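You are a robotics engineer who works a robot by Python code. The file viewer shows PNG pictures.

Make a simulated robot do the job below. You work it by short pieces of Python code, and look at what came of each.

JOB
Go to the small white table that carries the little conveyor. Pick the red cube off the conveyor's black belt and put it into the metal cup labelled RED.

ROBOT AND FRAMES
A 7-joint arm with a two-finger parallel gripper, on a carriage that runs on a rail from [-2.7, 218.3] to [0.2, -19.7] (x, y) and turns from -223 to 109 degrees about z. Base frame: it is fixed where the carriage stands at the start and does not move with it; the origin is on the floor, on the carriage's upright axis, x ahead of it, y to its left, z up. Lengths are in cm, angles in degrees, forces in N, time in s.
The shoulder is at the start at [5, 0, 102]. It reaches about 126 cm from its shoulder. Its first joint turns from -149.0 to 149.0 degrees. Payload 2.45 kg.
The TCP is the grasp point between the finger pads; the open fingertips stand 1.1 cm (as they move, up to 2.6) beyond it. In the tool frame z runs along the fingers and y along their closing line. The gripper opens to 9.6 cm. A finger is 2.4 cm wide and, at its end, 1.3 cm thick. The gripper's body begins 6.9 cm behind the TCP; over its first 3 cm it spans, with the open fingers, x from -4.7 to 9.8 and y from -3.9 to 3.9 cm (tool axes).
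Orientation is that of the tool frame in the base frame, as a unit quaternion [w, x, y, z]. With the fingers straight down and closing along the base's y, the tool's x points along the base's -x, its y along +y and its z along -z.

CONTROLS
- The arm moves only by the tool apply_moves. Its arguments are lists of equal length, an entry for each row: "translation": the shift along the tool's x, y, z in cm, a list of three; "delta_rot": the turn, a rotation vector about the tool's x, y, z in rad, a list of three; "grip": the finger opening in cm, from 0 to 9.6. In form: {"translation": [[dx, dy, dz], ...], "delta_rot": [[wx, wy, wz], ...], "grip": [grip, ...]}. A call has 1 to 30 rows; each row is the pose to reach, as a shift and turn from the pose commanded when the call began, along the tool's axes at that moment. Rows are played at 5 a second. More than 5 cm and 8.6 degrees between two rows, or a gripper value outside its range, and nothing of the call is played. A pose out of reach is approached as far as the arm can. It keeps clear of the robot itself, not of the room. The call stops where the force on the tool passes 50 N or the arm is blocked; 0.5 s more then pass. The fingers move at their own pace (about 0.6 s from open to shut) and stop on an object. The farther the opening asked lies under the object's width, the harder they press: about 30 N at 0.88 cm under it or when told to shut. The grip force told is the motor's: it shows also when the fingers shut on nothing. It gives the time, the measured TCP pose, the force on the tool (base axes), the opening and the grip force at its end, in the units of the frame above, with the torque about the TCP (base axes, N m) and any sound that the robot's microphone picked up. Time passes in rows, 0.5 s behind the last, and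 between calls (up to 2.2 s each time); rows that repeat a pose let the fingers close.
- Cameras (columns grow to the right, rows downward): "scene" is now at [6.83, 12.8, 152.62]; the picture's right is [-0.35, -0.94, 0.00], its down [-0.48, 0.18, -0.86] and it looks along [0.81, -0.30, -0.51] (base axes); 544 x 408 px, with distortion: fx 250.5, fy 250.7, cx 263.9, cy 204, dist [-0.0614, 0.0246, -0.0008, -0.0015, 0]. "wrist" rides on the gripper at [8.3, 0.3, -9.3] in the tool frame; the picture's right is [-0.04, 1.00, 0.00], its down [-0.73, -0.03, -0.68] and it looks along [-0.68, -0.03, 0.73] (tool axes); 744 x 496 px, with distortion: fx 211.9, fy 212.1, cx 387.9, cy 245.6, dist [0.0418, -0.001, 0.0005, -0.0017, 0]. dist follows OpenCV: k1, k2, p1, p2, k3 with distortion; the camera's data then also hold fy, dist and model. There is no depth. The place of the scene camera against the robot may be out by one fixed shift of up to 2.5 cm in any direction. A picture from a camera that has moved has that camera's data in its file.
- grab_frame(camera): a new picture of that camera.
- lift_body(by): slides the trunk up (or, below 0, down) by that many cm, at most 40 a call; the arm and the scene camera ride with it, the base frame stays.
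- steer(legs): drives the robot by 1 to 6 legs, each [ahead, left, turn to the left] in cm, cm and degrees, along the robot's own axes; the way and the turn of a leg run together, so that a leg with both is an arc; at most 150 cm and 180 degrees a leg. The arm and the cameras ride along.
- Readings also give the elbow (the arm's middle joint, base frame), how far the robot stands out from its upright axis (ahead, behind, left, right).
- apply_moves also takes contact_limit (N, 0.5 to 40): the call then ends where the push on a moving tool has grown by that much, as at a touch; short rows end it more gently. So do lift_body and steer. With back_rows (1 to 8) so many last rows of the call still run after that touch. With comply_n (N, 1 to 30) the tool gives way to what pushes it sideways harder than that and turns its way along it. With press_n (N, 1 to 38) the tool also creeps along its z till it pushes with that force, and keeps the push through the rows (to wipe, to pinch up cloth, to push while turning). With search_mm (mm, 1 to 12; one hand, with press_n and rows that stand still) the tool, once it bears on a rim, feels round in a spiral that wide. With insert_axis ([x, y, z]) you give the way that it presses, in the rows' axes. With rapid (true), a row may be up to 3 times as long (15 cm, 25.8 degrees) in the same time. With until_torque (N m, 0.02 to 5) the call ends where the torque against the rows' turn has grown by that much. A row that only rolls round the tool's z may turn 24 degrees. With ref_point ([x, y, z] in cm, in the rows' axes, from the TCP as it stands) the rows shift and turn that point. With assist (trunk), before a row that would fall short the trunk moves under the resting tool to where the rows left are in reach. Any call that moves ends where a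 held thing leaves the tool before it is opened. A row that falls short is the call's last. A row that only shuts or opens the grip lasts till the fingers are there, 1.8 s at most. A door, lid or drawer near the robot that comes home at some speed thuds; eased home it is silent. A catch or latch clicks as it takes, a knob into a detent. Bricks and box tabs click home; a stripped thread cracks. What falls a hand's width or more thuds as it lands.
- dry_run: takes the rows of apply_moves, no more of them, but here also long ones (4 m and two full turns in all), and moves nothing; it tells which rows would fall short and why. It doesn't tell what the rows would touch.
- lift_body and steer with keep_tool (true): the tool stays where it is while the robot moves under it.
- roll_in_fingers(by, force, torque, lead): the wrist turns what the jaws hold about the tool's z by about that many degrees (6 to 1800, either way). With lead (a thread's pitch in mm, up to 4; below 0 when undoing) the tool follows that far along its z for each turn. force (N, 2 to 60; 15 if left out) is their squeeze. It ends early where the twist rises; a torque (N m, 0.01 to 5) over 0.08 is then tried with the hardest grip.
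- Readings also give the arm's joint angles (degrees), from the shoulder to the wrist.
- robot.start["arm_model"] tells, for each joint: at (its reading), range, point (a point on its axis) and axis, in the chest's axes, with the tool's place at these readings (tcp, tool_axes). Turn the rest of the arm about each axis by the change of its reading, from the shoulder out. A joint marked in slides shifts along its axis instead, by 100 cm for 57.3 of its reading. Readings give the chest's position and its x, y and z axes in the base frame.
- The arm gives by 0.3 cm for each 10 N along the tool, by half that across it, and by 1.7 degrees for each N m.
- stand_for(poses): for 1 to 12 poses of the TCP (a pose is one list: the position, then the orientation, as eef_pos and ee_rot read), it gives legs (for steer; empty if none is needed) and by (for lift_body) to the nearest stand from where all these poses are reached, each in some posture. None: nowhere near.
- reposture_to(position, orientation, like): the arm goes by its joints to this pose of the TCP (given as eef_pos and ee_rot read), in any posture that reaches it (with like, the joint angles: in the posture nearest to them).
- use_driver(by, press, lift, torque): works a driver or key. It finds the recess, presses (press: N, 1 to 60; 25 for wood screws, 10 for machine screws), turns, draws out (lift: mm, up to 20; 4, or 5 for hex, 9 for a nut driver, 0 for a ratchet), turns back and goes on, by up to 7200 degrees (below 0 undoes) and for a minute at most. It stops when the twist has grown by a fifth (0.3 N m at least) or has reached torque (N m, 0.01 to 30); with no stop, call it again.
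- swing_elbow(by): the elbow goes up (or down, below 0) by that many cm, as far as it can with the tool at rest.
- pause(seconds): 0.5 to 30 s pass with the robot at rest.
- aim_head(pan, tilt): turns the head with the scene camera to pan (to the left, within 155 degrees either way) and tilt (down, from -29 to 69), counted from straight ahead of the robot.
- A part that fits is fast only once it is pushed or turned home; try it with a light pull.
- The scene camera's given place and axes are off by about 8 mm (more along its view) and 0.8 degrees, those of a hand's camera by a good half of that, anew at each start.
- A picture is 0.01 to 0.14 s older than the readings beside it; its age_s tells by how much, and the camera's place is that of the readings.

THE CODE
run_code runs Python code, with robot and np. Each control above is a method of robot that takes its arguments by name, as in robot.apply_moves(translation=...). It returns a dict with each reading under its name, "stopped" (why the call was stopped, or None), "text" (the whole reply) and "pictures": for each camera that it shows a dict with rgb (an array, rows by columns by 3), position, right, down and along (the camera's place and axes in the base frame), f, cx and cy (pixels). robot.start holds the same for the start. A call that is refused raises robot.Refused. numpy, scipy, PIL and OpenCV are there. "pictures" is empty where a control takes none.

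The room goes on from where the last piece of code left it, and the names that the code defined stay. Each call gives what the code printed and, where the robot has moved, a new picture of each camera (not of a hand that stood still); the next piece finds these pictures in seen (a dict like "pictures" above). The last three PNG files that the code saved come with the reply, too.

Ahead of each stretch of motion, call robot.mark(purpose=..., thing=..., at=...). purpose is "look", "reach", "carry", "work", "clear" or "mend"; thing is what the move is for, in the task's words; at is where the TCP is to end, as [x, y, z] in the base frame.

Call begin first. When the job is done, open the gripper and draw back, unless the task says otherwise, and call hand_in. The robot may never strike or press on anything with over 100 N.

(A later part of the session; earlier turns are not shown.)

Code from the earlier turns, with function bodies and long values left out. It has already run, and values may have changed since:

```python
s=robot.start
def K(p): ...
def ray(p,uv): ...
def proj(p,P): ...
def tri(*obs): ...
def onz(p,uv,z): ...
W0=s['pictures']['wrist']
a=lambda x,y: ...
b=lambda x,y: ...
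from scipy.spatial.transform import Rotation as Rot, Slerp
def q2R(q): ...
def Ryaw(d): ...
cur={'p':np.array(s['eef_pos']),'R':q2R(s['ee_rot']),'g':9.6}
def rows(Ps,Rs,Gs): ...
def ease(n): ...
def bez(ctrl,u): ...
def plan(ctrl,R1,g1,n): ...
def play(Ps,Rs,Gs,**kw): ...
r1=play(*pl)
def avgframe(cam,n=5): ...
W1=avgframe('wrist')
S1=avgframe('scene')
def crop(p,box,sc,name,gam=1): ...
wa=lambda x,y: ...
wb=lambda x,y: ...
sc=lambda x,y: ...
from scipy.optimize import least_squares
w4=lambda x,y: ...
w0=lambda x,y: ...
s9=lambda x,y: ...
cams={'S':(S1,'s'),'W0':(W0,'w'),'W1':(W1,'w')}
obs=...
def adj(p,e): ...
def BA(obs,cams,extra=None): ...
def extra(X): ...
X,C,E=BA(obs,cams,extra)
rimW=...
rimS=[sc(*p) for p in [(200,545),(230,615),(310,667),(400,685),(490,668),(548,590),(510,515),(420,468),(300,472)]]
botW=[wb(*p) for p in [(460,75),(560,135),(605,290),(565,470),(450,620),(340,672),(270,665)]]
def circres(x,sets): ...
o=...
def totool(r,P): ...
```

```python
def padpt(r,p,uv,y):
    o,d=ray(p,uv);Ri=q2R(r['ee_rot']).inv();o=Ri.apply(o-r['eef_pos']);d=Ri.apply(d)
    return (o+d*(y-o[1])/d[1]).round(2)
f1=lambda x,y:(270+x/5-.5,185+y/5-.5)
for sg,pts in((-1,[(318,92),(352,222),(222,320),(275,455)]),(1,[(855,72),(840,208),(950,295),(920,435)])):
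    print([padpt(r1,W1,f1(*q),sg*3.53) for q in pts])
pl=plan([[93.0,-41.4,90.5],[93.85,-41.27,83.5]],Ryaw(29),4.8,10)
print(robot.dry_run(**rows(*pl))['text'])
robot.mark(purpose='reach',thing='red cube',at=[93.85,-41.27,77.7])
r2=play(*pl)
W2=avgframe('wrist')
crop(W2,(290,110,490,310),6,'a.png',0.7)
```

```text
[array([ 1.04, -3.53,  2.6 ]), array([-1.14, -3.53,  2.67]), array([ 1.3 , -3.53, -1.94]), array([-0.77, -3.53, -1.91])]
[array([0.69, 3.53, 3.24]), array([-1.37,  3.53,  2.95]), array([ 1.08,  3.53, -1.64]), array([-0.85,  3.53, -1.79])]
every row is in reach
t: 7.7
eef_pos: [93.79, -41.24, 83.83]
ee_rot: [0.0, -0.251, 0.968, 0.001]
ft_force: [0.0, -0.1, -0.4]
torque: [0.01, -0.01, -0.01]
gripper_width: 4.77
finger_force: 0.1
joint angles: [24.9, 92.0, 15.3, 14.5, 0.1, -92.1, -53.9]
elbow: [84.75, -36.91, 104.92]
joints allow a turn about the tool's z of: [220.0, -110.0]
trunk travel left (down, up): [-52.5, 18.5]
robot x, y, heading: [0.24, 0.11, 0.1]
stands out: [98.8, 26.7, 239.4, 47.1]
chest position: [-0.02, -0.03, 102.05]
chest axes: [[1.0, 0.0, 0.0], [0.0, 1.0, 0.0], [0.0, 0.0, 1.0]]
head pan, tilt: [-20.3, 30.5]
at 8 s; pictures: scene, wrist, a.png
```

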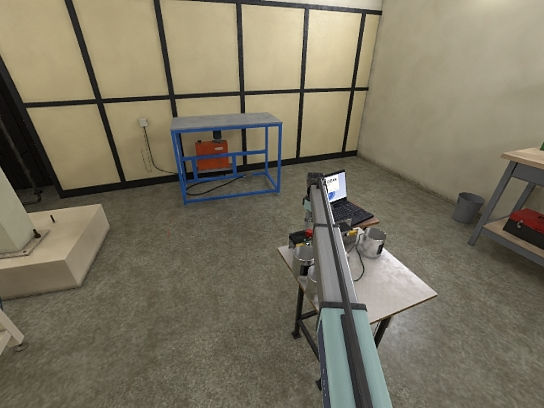

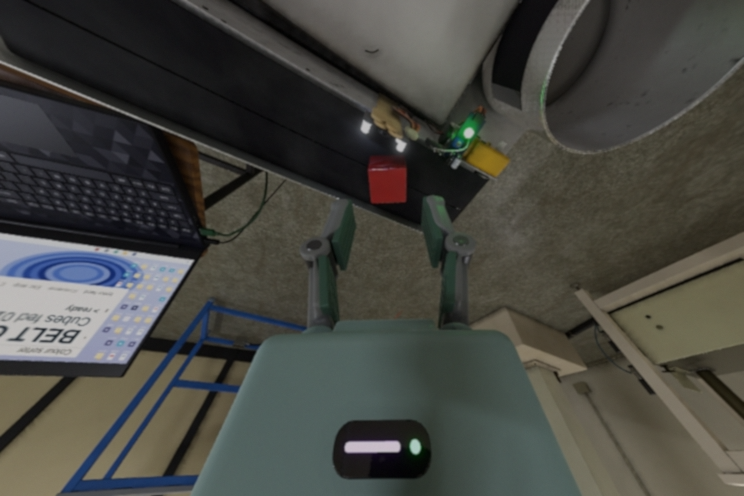

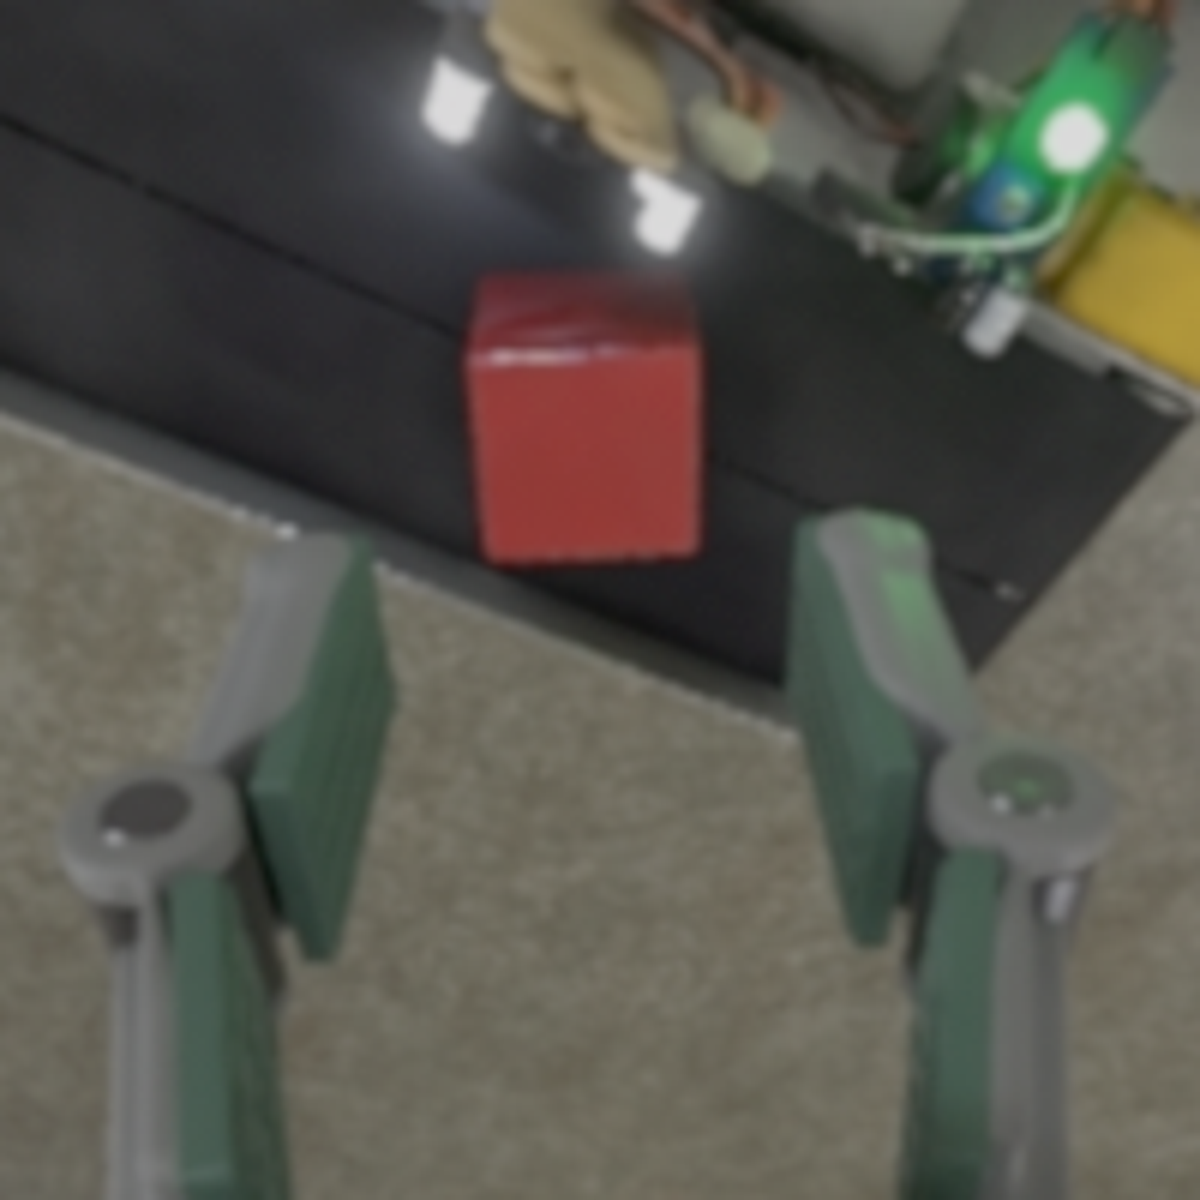

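```python
w2=lambda x,y:(290+x/6-.5,110+y/6-.5)
cams['W2']=(W2,'w')
for n,uv in dict(gled=(1073,137),wled=(665,218),wled2=(453,103),conn=(730,140),ir=(995,325),c0=(703,343),c1=(466,355),c2=(488,565),c3=(702,553),c0b=(690,272)).items(): obs[n]['W2']=w2(*uv)
obs['c1b']={'W2':w2(483,277),'W1':wa(345,605)}
obs['wire']={'W2':w2(880,245),'W1':wa(660,415),'S':sc(450,342)}
X,C,E=BA(obs,cams,extra)
cc=np.mean([X[k] for k in('c0','c1','c2','c3')],0);print('centre',cc,totool(r2,cc))
for k in('c0','c1','c2','c3','wled','wled2','wire','ir'):print(k,totool(r2,X[k]).round(2))
for sg,pts in((-1,[(372,540),(397,700),(278,790),(335,958)]),(1,[(797,522),(785,690),(888,770),(860,943)])):
    print([padpt(r2,C['W2'],w2(*q),sg*2.385) for q in pts])
print('wall',[totool(r2,onz(C['W2'],w2(400,575),z)).round(2) for z in(75,76,77)],tri((C['W2'],w2(400,575)),(C['W1'],wa(400,918))))
o=least_squares(circres,[78,-32,77,4.5],args=([(C['W1'],rimW),(C['S'],rimS),(C['W2'],[(543,95),(546,130),(562,148),(595,152),(650,133),(700,101),(551,62),(570,28)])],));print('rim',o.x.round(2),np.round(o.fun,2))
```

```text
es [-0.49  0.95  0.61  0.02 -0.74 -0.29] ew [-0.23  0.16  0.06  0.32 -0.02 -0.05] cost 15.3
gled [ 88.27 -37.35  74.63] [0.14 0.12 0.45] {'S': [-0.0, -0.2], 'W0': [0.4, -0.3], 'W1': [-0.1, 0.2], 'W2': [0.0, -0.1]}
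wled [ 90.9  -42.11  77.06] [0.12 0.11 0.49] {'S': [0.0, 0.2], 'W0': [0.0, 0.0], 'W1': [-0.2, -0.0], 'W2': [0.1, 0.1]}
wled2 [ 90.9  -44.82  77.14] [0.14 0.12 0.56] {'S': [-0.1, -0.1], 'W1': [0.2, 0.1], 'W2': [-0.1, -0.1]}
conn [ 90.07 -41.59  75.83] [0.12 0.11 0.48] {'S': [-0.3, 0.2], 'W0': [0.1, 0.1], 'W1': [-0.3, -0.0], 'W2': [0.1, 0.0]}
ir [ 90.5  -36.98  75.32] [0.13 0.13 0.46] {'S': [-0.1, 0.1], 'W0': [0.2, -0.2], 'W1': [-0.3, 0.1], 'W2': [0.1, 0.0]}
c0 [ 91.95 -40.98  77.19] [0.12 0.11 0.5 ] {'S': [0.6, 0.3], 'W1': [-0.2, -0.2], 'W2': [0.1, 0.2]}
c1 [ 93.42 -43.61  77.19] [0.13 0.11 0.5 ] {'S': [-0.1, -0.6], 'W1': [0.4, -0.1], 'W2': [-0.1, -0.1]}
c2 [ 96.1  -42.14  77.19] [0.16 0.1  0.5 ] {'S': [-0.3, -0.1], 'W1': [0.0, -0.6], 'W2': [-0.1, 0.1]}
c3 [ 94.57 -39.46  77.19] [0.15 0.12 0.5 ] {'S': [0.4, 0.7], 'W1': [-0.5, -0.3], 'W2': [0.1, 0.4]}
c0b [ 92.06 -40.91  74.34] [0.15 0.12 0.58] {'S': [0.5, 0.6], 'W1': [-0.0, 0.1], 'W2': [0.1, 0.0]}
boxNR [ 79.35 -56.32  68.18] [0.21 0.19 0.46] {'S': [0.5, -0.1], 'W0': [0.9, 0.8], 'W1': [-0.1, -0.0]}
boxFR [ 88.99 -56.69  68.2 ] [0.19 0.2  0.47] {'S': [-0.6, -0.2], 'W0': [-1.2, -0.2], 'W1': [0.1, -0.1]}
boxNL [ 79.69 -37.52  68.19] [0.2  0.16 0.46] {'W0': [0.4, -0.1], 'W1': [-0.1, 0.0]}
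boxFL [ 89.57 -37.58  68.2 ] [0.19 0.16 0.47] {'W0': [-0.3, -0.5], 'W1': [0.1, 0.1]}
tNL [ 47.65 -28.22  65.01] [0.28 0.28 0.49] {'S': [0.1, 0.0], 'W0': [0.0, 0.1]}
tNR [ 48.54 -80.36  65.01] [0.3  0.34 0.5 ] {'S': [-0.2, 0.2], 'W0': [-0.1, 0.0]}
tFL [100.93 -27.34  65.  ] [0.26 0.2  0.5 ] {'S': [0.1, 0.1], 'W1': [0.0, 0.0]}
wallend [ 98.55 -70.09  75.46] [0.9  1.21 1.25] {'S': [0.2, -0.2], 'W1': [0.1, -0.0]}
yelR [ 89.65 -64.9   73.36] [0.24 0.37 0.6 ] {'S': [-0.2, -0.6], 'W0': [-1.7, 0.4], 'W1': [0.2, -0.3]}
c1b [ 93.46 -43.53  74.31] [0.22 0.11 0.76] {'W2': [-0.0, -0.0], 'W1': [0.1, 0.0]}
wire [ 90.14 -39.4   76.3 ] [0.13 0.12 0.49] {'W2': [-0.1, -0.3], 'W1': [0.3, 0.4], 'S': [-0.3, -0.1]}
centre [ 94.00901382 -41.54607912  77.18792495] [-0.03935313 -0.38679558  6.64135927]
c0 [1.49 1.11 6.64]
c1 [ 1.48 -1.9   6.64]
c2 [-1.58 -1.92  6.64]
c3 [-1.54  1.17  6.65]
wled [2.95 0.64 6.77]
wled2 [ 4.27 -1.74  6.68]
wire [2.3  3.36 7.54]
ir [0.81 5.3  8.52]
[array([ 1.84, -2.38,  1.49]), array([ 0.06, -2.38,  1.33]), array([ 2.43, -2.38, -2.79]), array([ 0.44, -2.38, -2.54])]
[array([-0.76,  2.38,  6.13]), array([-3.48,  2.38,  6.  ]), array([ 0.32,  2.38, -0.31]), array([-2.11,  2.38, -0.26])]
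wall [array([-3.02, -3.62,  8.82]), array([-2.41, -3.43,  7.82]), array([-1.8 , -3.23,  6.82])] (array([ 97.85, -42.99,  75.52]), [0.0, 0.0])
rim [ 80.77 -31.89  76.71   5.13] [ 0.07  0.1   0.   -0.07  0.04  0.04  0.07 -0.05  0.03  0.23  0.06  0.07
  0.09  0.03  0.02 -0.22 -0.25 -0.12  0.02  0.01 -0.1  -0.16 -0.47  0.08
  0.08  0.1   0.07  0.04  0.07  0.14 -0.01]
at 8 s; pictures: none, as the robot has not moved
```

```python
f0=lambda x,y:(230+x/4-.5,185+y/4-.5)
pads={'W1':(r1,7.06,[[f1(*q) for q in [(318,92),(352,222),(222,320),(275,455)]],[f1(*q) for q in [(855,72),(840,208),(950,295),(920,435)]]]),
      'W2':(r2,4.77,[[w2(*q) for q in [(372,540),(397,700),(278,790),(335,958)]],[w2(*q) for q in [(797,522),(785,690),(888,770),(860,943)]]]),
      'W0':(s,9.64,[[f0(*q) for q in [(318,112),(358,228),(212,310),(272,420)]],[f0(*q) for q in [(943,88),(917,205),(1058,282),(1008,400)]]])}
names=list(obs);wn=['W0','W1','W2']
def unpack(x):
    es,ew=x[:6],x[6:12];ev=x[12:30].reshape(3,6);pp=x[30:36];X=dict(zip(names,x[36:].reshape(-1,3)))
    Cm={c:adj(cams[c][0],ew) for c in wn}
    C={c:adj(Cm[c],ev[i]) for i,c in enumerate(wn)};C['S']=adj(S1,es)
    return es,ew,ev,pp,X,C,Cm
def res(x):
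    es,ew,ev,pp,X,C,Cm=unpack(x);r=[]
    for n in names:
        for c,uv in obs[n].items(): r+=list((proj(C[c],X[n])[0]-uv)/0.5)
    for i,c in enumerate(wn):
        rr,w,pts=pads[c];R=q2R(rr['ee_rot'])
        for sg,q in zip((-1,1),pts):
            P=np.array([[pp[3],0,pp[i]],[-pp[3],0,pp[i]],[pp[3],0,pp[i]-pp[4]],[-pp[3],0,pp[i]-pp[4]]]);P[:,1]=sg*(w/2+pp[5])
            r+=list(((proj(Cm[c],R.apply(P)+rr['eef_pos'])-np.array(q))/0.7).ravel())
    r+=list(es[:3]/1.3)+list(es[3:]/0.6)+list(ew[:3]/0.3)+list(ew[3:]/0.35)+list((ev[:,:3]/0.06).ravel())+list((ev[:,3:]/0.12).ravel())+extra(X)+[pp[5]/.1]
    return np.array(r)
x0=np.r_[np.zeros(30),1.1,2.2,2.5,1.1,4.5,0,np.array([X[n] for n in names]).ravel()]
o=least_squares(res,x0,loss='soft_l1');es,ew,ev,pp,X,C,Cm=unpack(o.x)
print(o.cost,es.round(2),ew.round(2),ev.round(2),pp.round(2))
cc=np.mean([X[k] for k in('c0','c1','c2','c3')],0);print('centre',cc,totool(r2,cc))
for k in('c0','c1','c2','c3','c0b','c1b','wled','wled2','wire','ir','tNL'):print(k,X[k].round(2),totool(r2,X[k]).round(2))
o=least_squares(circres,[78,-32,77,4.5],args=([(C['W1'],rimW),(C['S'],rimS),(C['W2'],[(543,95),(546,130),(562,148),(595,152),(650,133),(700,101),(551,62),(570,28)])],));print('rim',o.x.round(2))
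```

```text
69.08846644288357 [-1.1   1.3   0.42 -0.04 -0.48 -0.18] [ 0.02 -0.08 -0.12  0.68  0.04  0.3 ] [[ 0.01  0.01 -0.01 -0.04  0.02 -0.05]
 [-0.08 -0.03  0.03  0.05 -0.1   0.02]
 [ 0.04  0.04  0.   -0.05  0.04  0.02]] [2.01 2.98 3.54 1.1  4.33 0.12]
centre [ 93.66968796 -41.31746529  76.81617924] [ 0.14631592 -0.02282058  7.01371716]
c0 [ 91.58 -40.73  76.82] [1.69 1.51 7.02]
c1 [ 93.06 -43.41  76.81] [ 1.69 -1.56  7.01]
c2 [ 95.79 -41.93  76.82] [-1.41 -1.59  7.01]
c3 [ 94.24 -39.2   76.82] [-1.38  1.55  7.02]
c0b [ 91.65 -40.66  73.97] [1.59 1.52 9.86]
c1b [ 93.14 -43.32  73.76] [ 1.59 -1.52 10.06]
wled [ 90.5  -41.87  76.71] [3.19 1.03 7.12]
wled2 [ 90.51 -44.64  76.73] [ 4.52 -1.39  7.1 ]
wire [ 89.71 -39.14  76.03] [2.55 3.8  7.81]
ir [ 90.08 -36.7   75.06] [1.04 5.75 8.78]
tNL [ 47.24 -27.7   64.83] [34.11 34.41 19.05]
rim [ 80.32 -31.52  76.53   5.15]
at 8 s; pictures: none, as the robot has not moved
```

```python
robot.mark(purpose='reach',thing='red cube',at=[93.75,-41.28,78.5])
tgt=cur['p']+np.array([-0.05,-0.03,-5.3])
r3=play(*plan([tgt],cur['R'],4.8,8),contact_limit=6)
if r3['stopped'] is None:
    r4=play([cur['p']]*3,[cur['R']]*3,[2.4]*3)
    W4=avgframe('wrist',3);crop(W4,(290,130,490,330),5,'a.png',0.7)
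```

```text
t: 10.6
eef_pos: [93.9, -41.22, 78.5]
ee_rot: [-0.001, -0.25, 0.968, 0.001]
ft_force: [0.8, 0.4, 0.3]
torque: [0.0, -0.06, -0.01]
gripper_width: 4.77
finger_force: 0.1
joint angles: [24.9, 88.9, 15.3, 14.5, 0.1, -89.0, -53.9]
elbow: [85.04, -36.98, 100.37]
joints allow a turn about the tool's z of: [220.0, -110.0]
trunk travel left (down, up): [-52.5, 18.5]
robot x, y, heading: [0.24, 0.11, 0.1]
stands out: [98.8, 26.7, 239.4, 47.1]
chest position: [-0.02, -0.03, 102.05]
chest axes: [[1.0, 0.0, 0.0], [0.0, 1.0, 0.0], [0.0, 0.0, 1.0]]
head pan, tilt: [-20.3, 30.5]
t: 11.8
eef_pos: [93.9, -41.22, 78.49]
ee_rot: [0.0, -0.25, 0.968, 0.0]
ft_force: [-0.8, -1.0, 0.3]
mean force: [-0.17, -0.15, 0.14]
torque: [0.0, -0.02, 0.03]
gripper_width: 3.01
finger_force: 17.2
joint angles: [24.9, 88.9, 15.3, 14.5, 0.0, -88.9, -53.9]
elbow: [85.04, -36.98, 100.37]
joints allow a turn about the tool's z of: [220.0, -110.0]
trunk travel left (down, up): [-52.5, 18.5]
robot x, y, heading: [0.24, 0.11, 0.1]
stands out: [98.8, 26.7, 239.4, 47.1]
chest position: [-0.02, -0.03, 102.05]
chest axes: [[1.0, 0.0, 0.0], [0.0, 1.0, 0.0], [0.0, 0.0, 1.0]]
head pan, tilt: [-20.3, 30.5]
at 12 s; pictures: scene, wrist, a.png
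```

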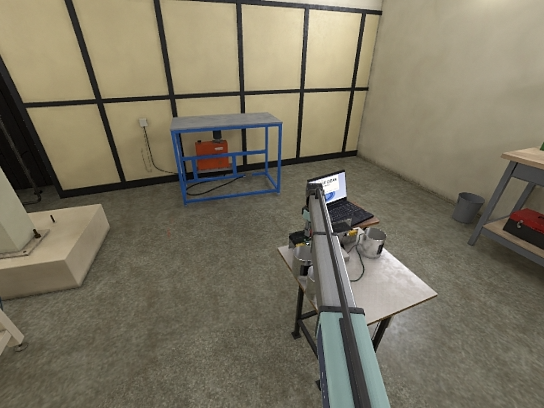

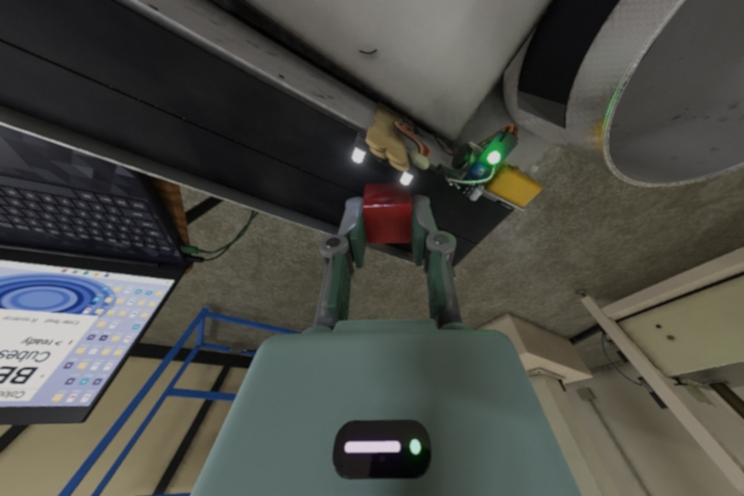

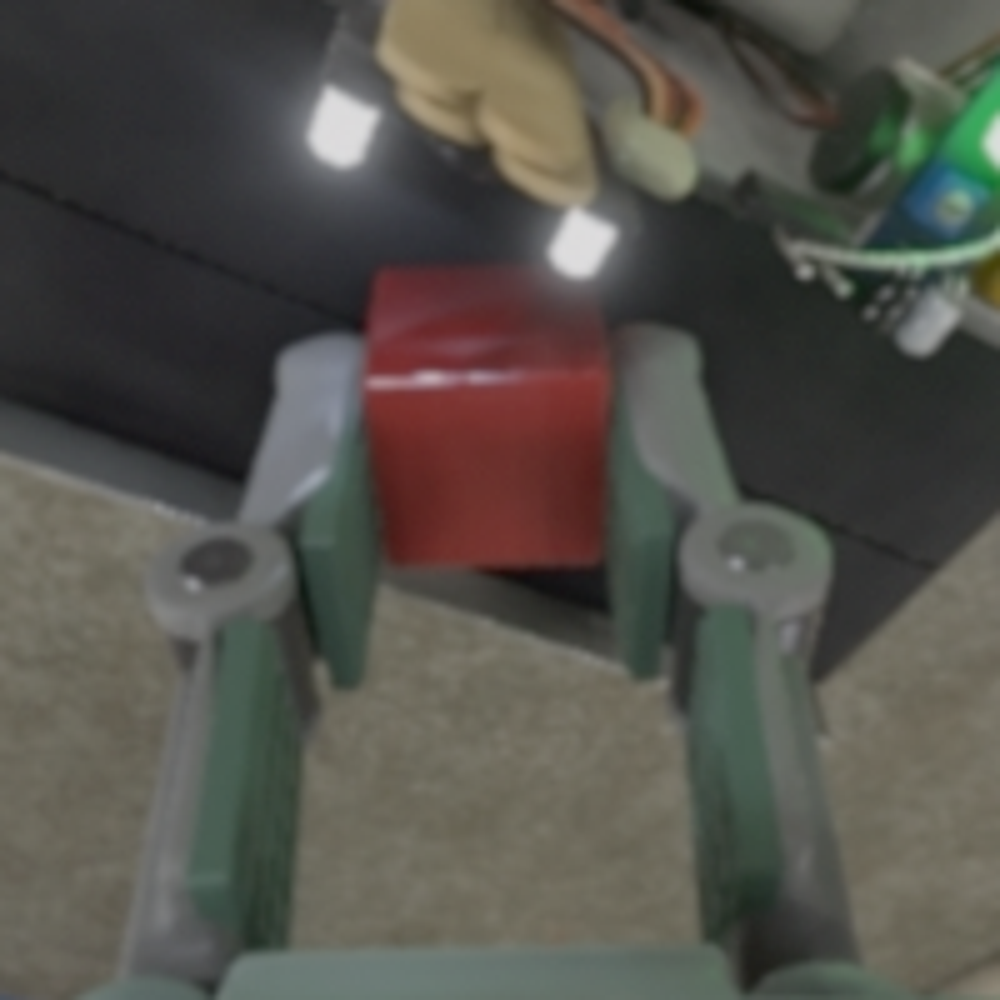

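```python
def planpts(pts,R1,g1,n):
    pts=np.array(pts);L=np.r_[0,np.cumsum(np.linalg.norm(np.diff(pts,axis=0),axis=1))]
    e=ease(n);sl=Slerp([0,1],Rot.concatenate([cur['R'],R1]))
    return [np.array([np.interp(x*L[-1],L,pts[:,k]) for k in range(3)]) for x in e],[sl(min(1,x)) for x in e],[cur['g']+(g1-cur['g'])*x for x in e]
p0=cur['p'].copy();p1=p0+[0,0,4.5];pe=np.array([80.45,-31.6,83.2])
path=[p0]+[bez([p1,p1+[0,0,5.5],pe+[0,0,5],pe],u) for u in np.linspace(0,1,100)]
pl=planpts(path,cur['R'],2.4,16)
print(np.round(pl[0],1));print(robot.dry_run(**rows(*pl))['text'])
robot.mark(purpose='carry',thing='red cube',at=[80.45,-31.6,71.5])
r5=play(*pl)
W5=avgframe('wrist');crop(W5,(280,60,500,280),5,'a.png',0.7)
```

```text
[[ 93.8 -41.3  78.4]
 [ 93.8 -41.3  79.1]
 [ 93.8 -41.3  80.3]
 [ 93.8 -41.3  81.8]
 [ 93.7 -41.2  83.6]
 [ 92.6 -40.4  85.2]
 [ 90.9 -39.2  86.2]
 [ 89.  -37.8  86.7]
 [ 87.1 -36.4  86.9]
 [ 85.3 -35.1  86.8]
 [ 83.6 -33.9  86.4]
 [ 82.2 -32.9  85.8]
 [ 81.2 -32.1  85. ]
 [ 80.6 -31.7  84.1]
 [ 80.5 -31.6  83.4]
 [ 80.4 -31.6  83.2]]
every row is in reach
t: 15.3
eef_pos: [80.4, -31.47, 83.42]
ee_rot: [-0.001, -0.25, 0.968, 0.001]
ft_force: [-0.1, -0.5, -0.7]
torque: [0.01, -0.02, -0.02]
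gripper_width: 3.01
finger_force: 18.0
joint angles: [22.7, 92.2, 10.7, 9.9, 0.0, -92.2, -51.7]
elbow: [71.62, -27.71, 104.54]
joints allow a turn about the tool's z of: [220.0, -120.0]
trunk travel left (down, up): [-52.5, 18.5]
robot x, y, heading: [0.24, 0.11, 0.1]
stands out: [85.4, 26.7, 239.4, 40.9]
chest position: [-0.02, -0.03, 102.05]
chest axes: [[1.0, 0.0, 0.0], [0.0, 1.0, 0.0], [0.0, 0.0, 1.0]]
head pan, tilt: [-20.3, 30.5]
at 15 s; pictures: scene, wrist, a.png
```

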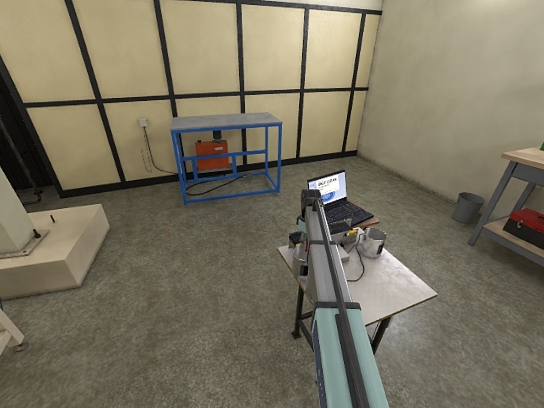

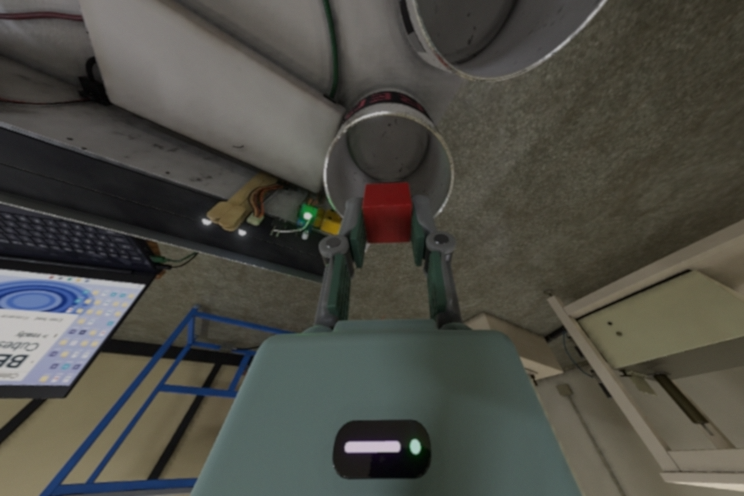

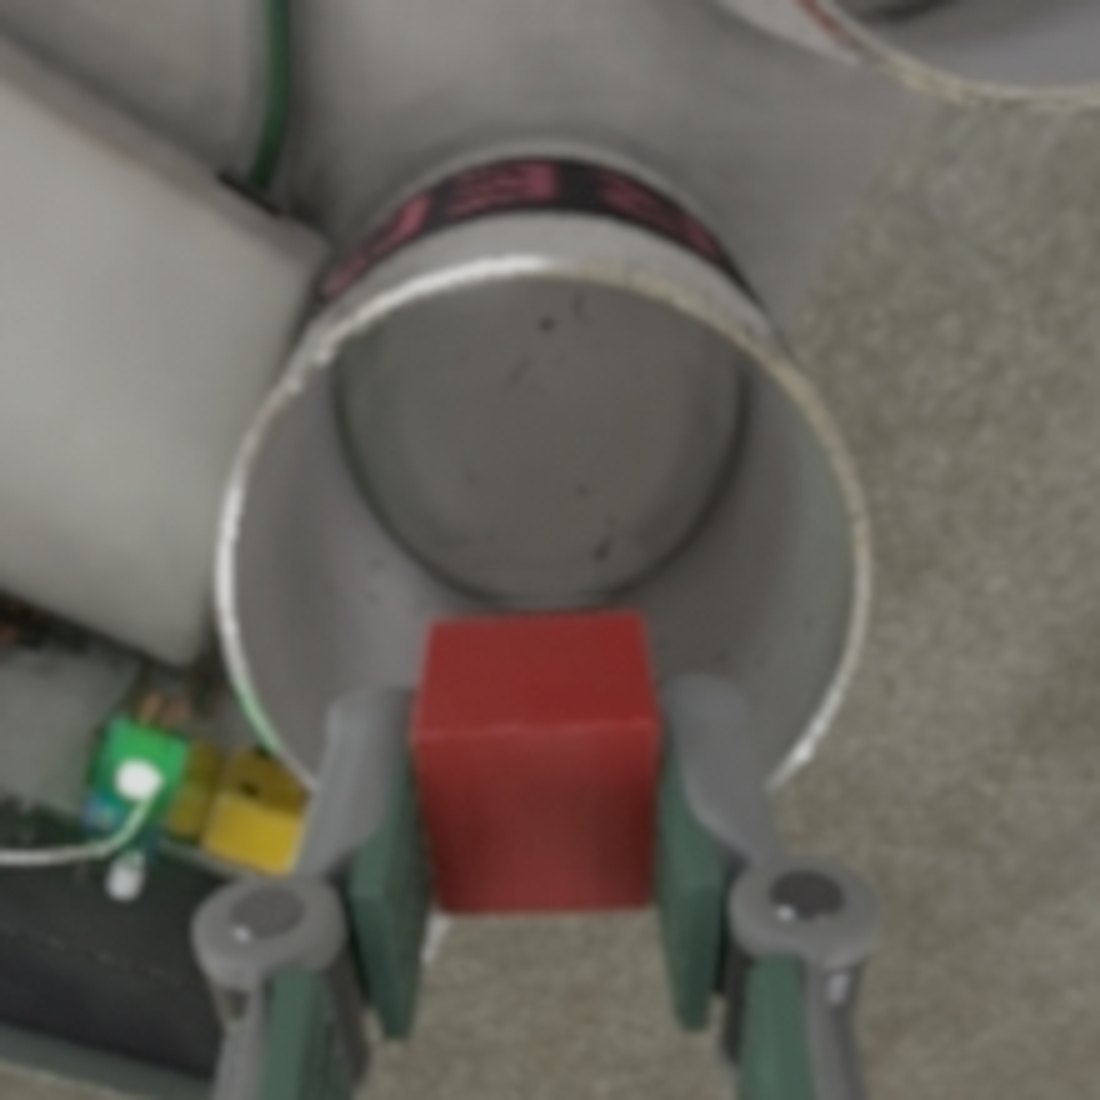

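```python
w5=lambda x,y:(280+x/5-.5,60+y/5-.5)
rim5=[w5(*p) for p in [(290,770),(250,705),(224,600),(235,490),(290,390),(380,305),(520,263),(650,283),(770,360),(845,480),(863,590),(845,690),(800,762)]]
bot5=[w5(*p) for p in [(338,400),(365,500),(450,585),(540,607),(640,580),(720,490),(745,400)]]
rim2=[(543,95),(546,130),(562,148),(595,152),(650,133),(700,101),(551,62),(570,28)]
for nm,e in(('adj',ew),('nominal',np.zeros(6)),('first',E[6:])):
    A5,A1,A2=adj(W5,e),adj(W1,e),adj(W2,e)
    o=least_squares(circres,[78,-32,77,4.5],args=([(A1,rimW),(A5,rim5)],));print(nm,'rim',o.x.round(2),np.abs(o.fun).max().round(2),totool(r5,o.x[:3]).round(2))
    o=least_squares(circres,[78,-32,66,4.5],args=([(A1,botW),(A5,bot5)],));print(nm,'floor',o.x.round(2),np.abs(o.fun).max().round(2),totool(r5,o.x[:3]).round(2))
    print(tri((A5,w5(547,323)),(A1,wb(350,307))),tri((A5,w5(603,550)),(A1,wb(475,535))))
    print('cube near bottom edge',padpt(r5,A5,w5(432,620),-1.5),padpt(r5,A5,w5(643,612),1.5),'top',padpt(r5,A5,w5(415,735),-1.5),padpt(r5,A5,w5(660,722),1.5))
```

```text
adj rim [ 80.34 -31.44  76.65   5.19] 0.17 [0.03 0.04 6.77]
adj floor [ 80.28 -31.42  65.     4.98] 0.11 [ 0.06  0.05 18.42]
(array([ 78.52, -32.16,  65.06]), [0.06, 0.06]) (array([ 82.7 , -28.33,  64.69]), [0.11, 0.11])
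cube near bottom edge [ 1.5  -1.5   4.66] [1.27 1.5  5.13] top [ 1.44 -1.5   1.74] [1.21 1.5  2.21]
nominal rim [ 80.84 -31.33  76.13   5.31] 0.16 [-0.46 -0.11  7.29]
nominal floor [ 80.94 -31.3   64.37   5.05] 0.09 [-0.59 -0.16 19.05]
(array([ 79.18, -32.  ,  63.84]), [0.04, 0.04]) (array([ 83.43, -28.1 ,  63.82]), [0.03, 0.03])
cube near bottom edge [ 1.45 -1.5   4.08] [0.55 1.5  5.94] top [ 1.38 -1.5   1.35] [0.61 1.5  2.71]
first rim [ 80.86 -31.62  76.37   5.24] 0.19 [-0.33 -0.37  7.05]
first floor [ 80.85 -31.65  65.02   4.96] 0.14 [-0.33 -0.42 18.4 ]
(array([ 79.14, -32.35,  64.47]), [0.11, 0.11]) (array([ 83.29, -28.53,  64.48]), [0.08, 0.08])
cube near bottom edge [ 2.29 -1.5   2.18] [-1.    1.5   8.96] top [ 2.21 -1.5  -0.16] [-0.94  1.5   5.06]
at 15 s; pictures: none, as the robot has not moved
```

```python
robot.mark(purpose='carry',thing='red cube',at=[80.4,-31.45,71.1])
r6=play(*plan([cur['p']+np.array([0,0.02,-12.3])],cur['R'],2.4,14),contact_limit=4)
W6=avgframe('wrist',3);crop(W6,(230,90,550,350),3,'a.png',0.6)
```

```text
t: 21.0
eef_pos: [80.57, -31.56, 71.15]
ee_rot: [-0.001, -0.25, 0.968, 0.001]
ft_force: [0.1, -0.8, -0.4]
torque: [0.01, 0.02, -0.03]
gripper_width: 3.01
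finger_force: 17.7
joint angles: [22.7, 83.6, 10.8, 10.1, 0.0, -83.6, -51.7]
elbow: [71.6, -27.67, 93.94]
joints allow a turn about the tool's z of: [220.0, -120.0]
trunk travel left (down, up): [-52.5, 18.5]
robot x, y, heading: [0.24, 0.11, 0.1]
stands out: [85.5, 26.7, 239.4, 40.9]
chest position: [-0.02, -0.03, 102.05]
chest axes: [[1.0, 0.0, 0.0], [0.0, 1.0, 0.0], [0.0, 0.0, 1.0]]
head pan, tilt: [-20.3, 30.5]
at 21 s; pictures: scene, wrist, a.png
```

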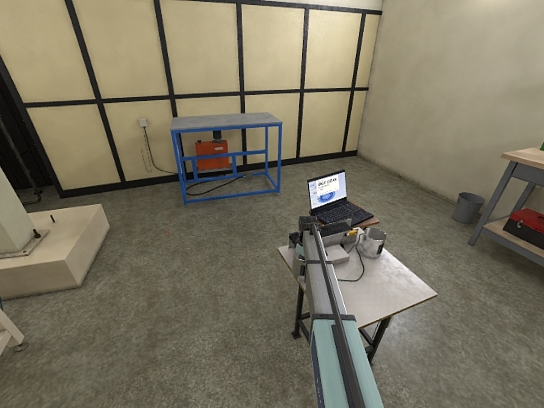

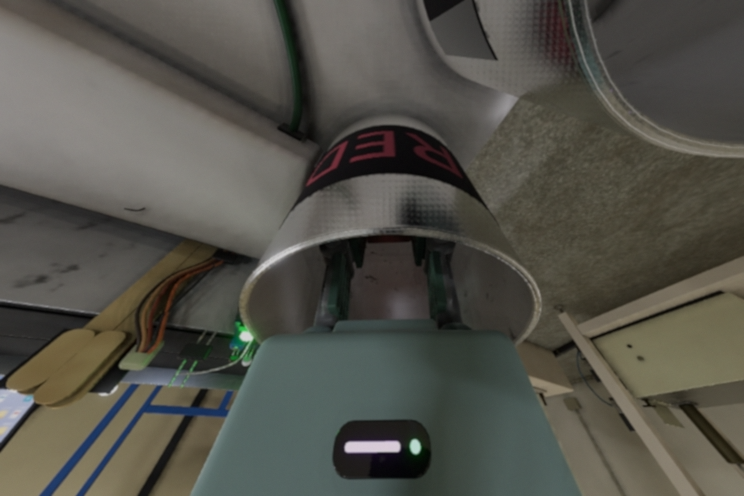

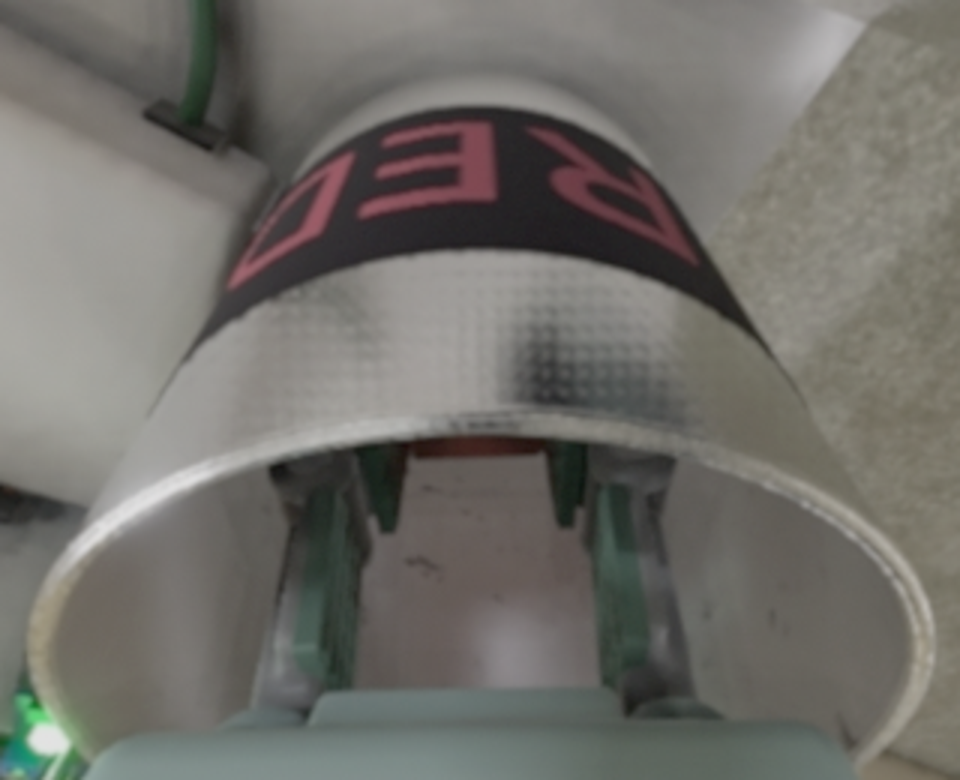

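```python
robot.mark(purpose='clear',thing='red cube',at=[80.4,-31.5,94])
p0=cur['p'].copy();R=cur['R']
Ps=[p0]*3;Gs=[3.9]*3
e=ease(13)
for x in e:
    h=23*x;Ps.append(p0+[0,0,h]);Gs.append(3.9+(9.6-3.9)*np.clip((h-12)/11,0,1))
r7=play(Ps,[R]*len(Ps),Gs)
W7=avgframe('wrist',3);crop(W7,(290,20,490,220),5,'a.png',0.7)
S7=avgframe('scene',3);crop(S7,(260,160,450,350),5,'b.png')
```

```text
t: 24.8
eef_pos: [80.48, -31.5, 94.14]
ee_rot: [0.002, -0.25, 0.968, -0.001]
ft_force: [-0.3, -0.2, 0.6]
torque: [0.04, -0.05, 0.02]
gripper_width: 9.45
finger_force: 0.0
joint angles: [22.7, 99.6, 10.9, 10.2, 0.0, -99.3, -51.7]
elbow: [71.14, -27.56, 113.86]
joints allow a turn about the tool's z of: [220.0, -120.0]
trunk travel left (down, up): [-52.5, 18.5]
robot x, y, heading: [0.24, 0.11, 0.1]
stands out: [85.3, 26.7, 239.4, 40.9]
chest position: [-0.02, -0.03, 102.05]
chest axes: [[1.0, 0.0, 0.0], [0.0, 1.0, 0.0], [0.0, 0.0, 1.0]]
head pan, tilt: [-20.3, 30.5]
at 25 s; pictures: scene, wrist, a.png, b.png
```

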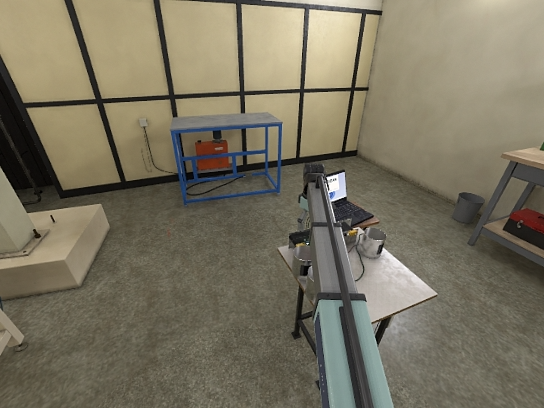

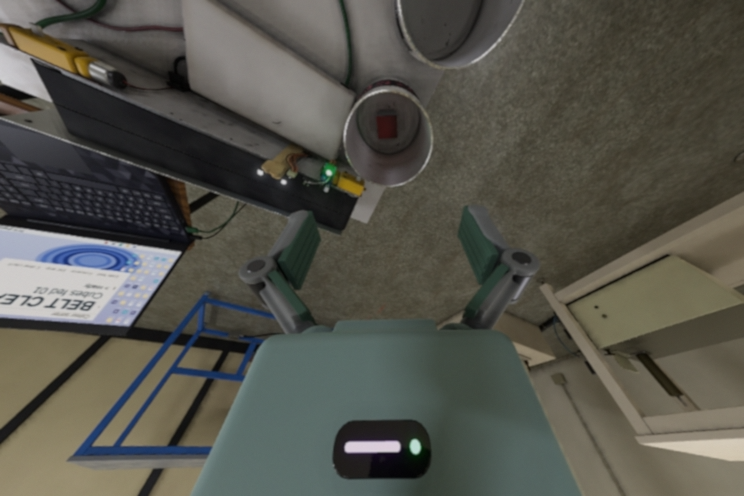

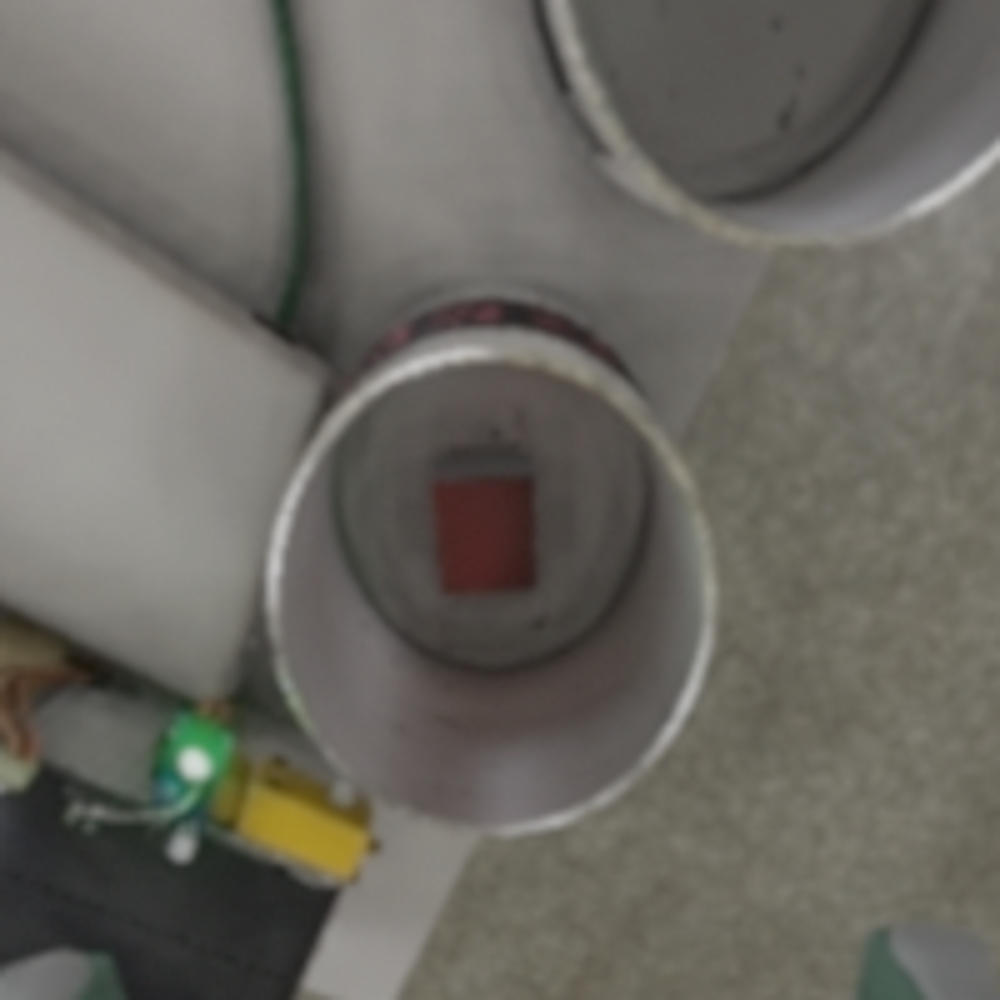

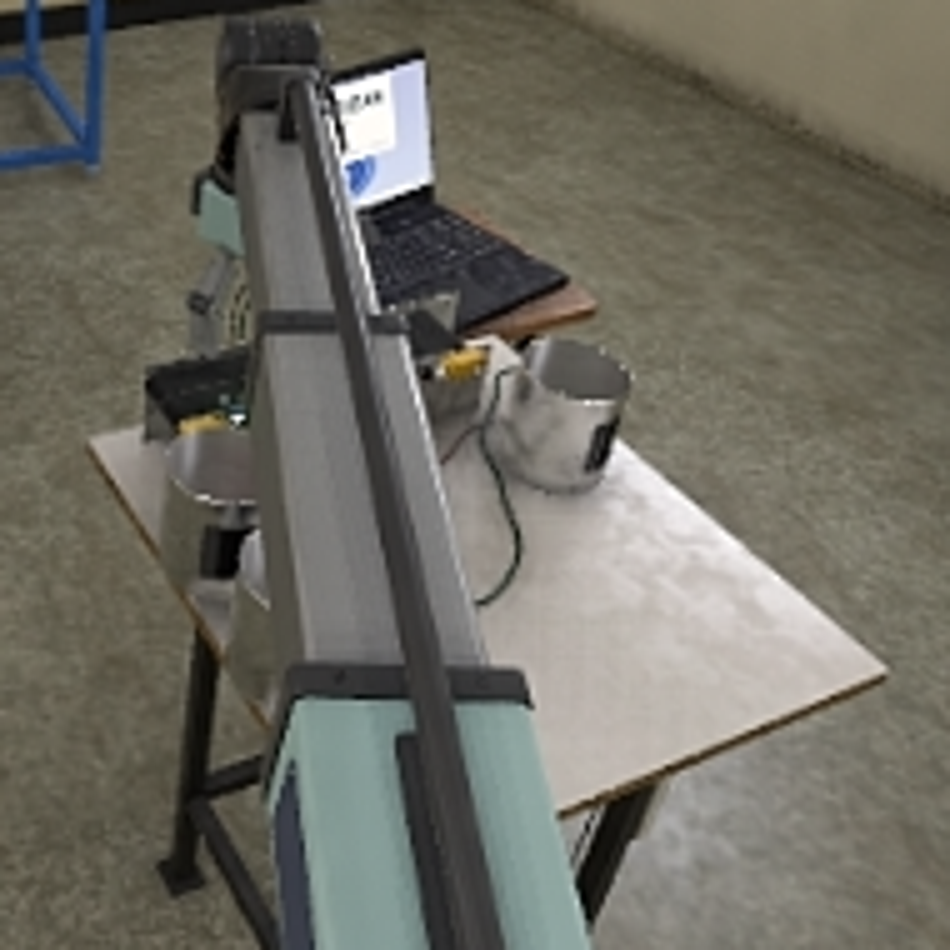

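Request:
hand_in()

```text
Handed in.
```

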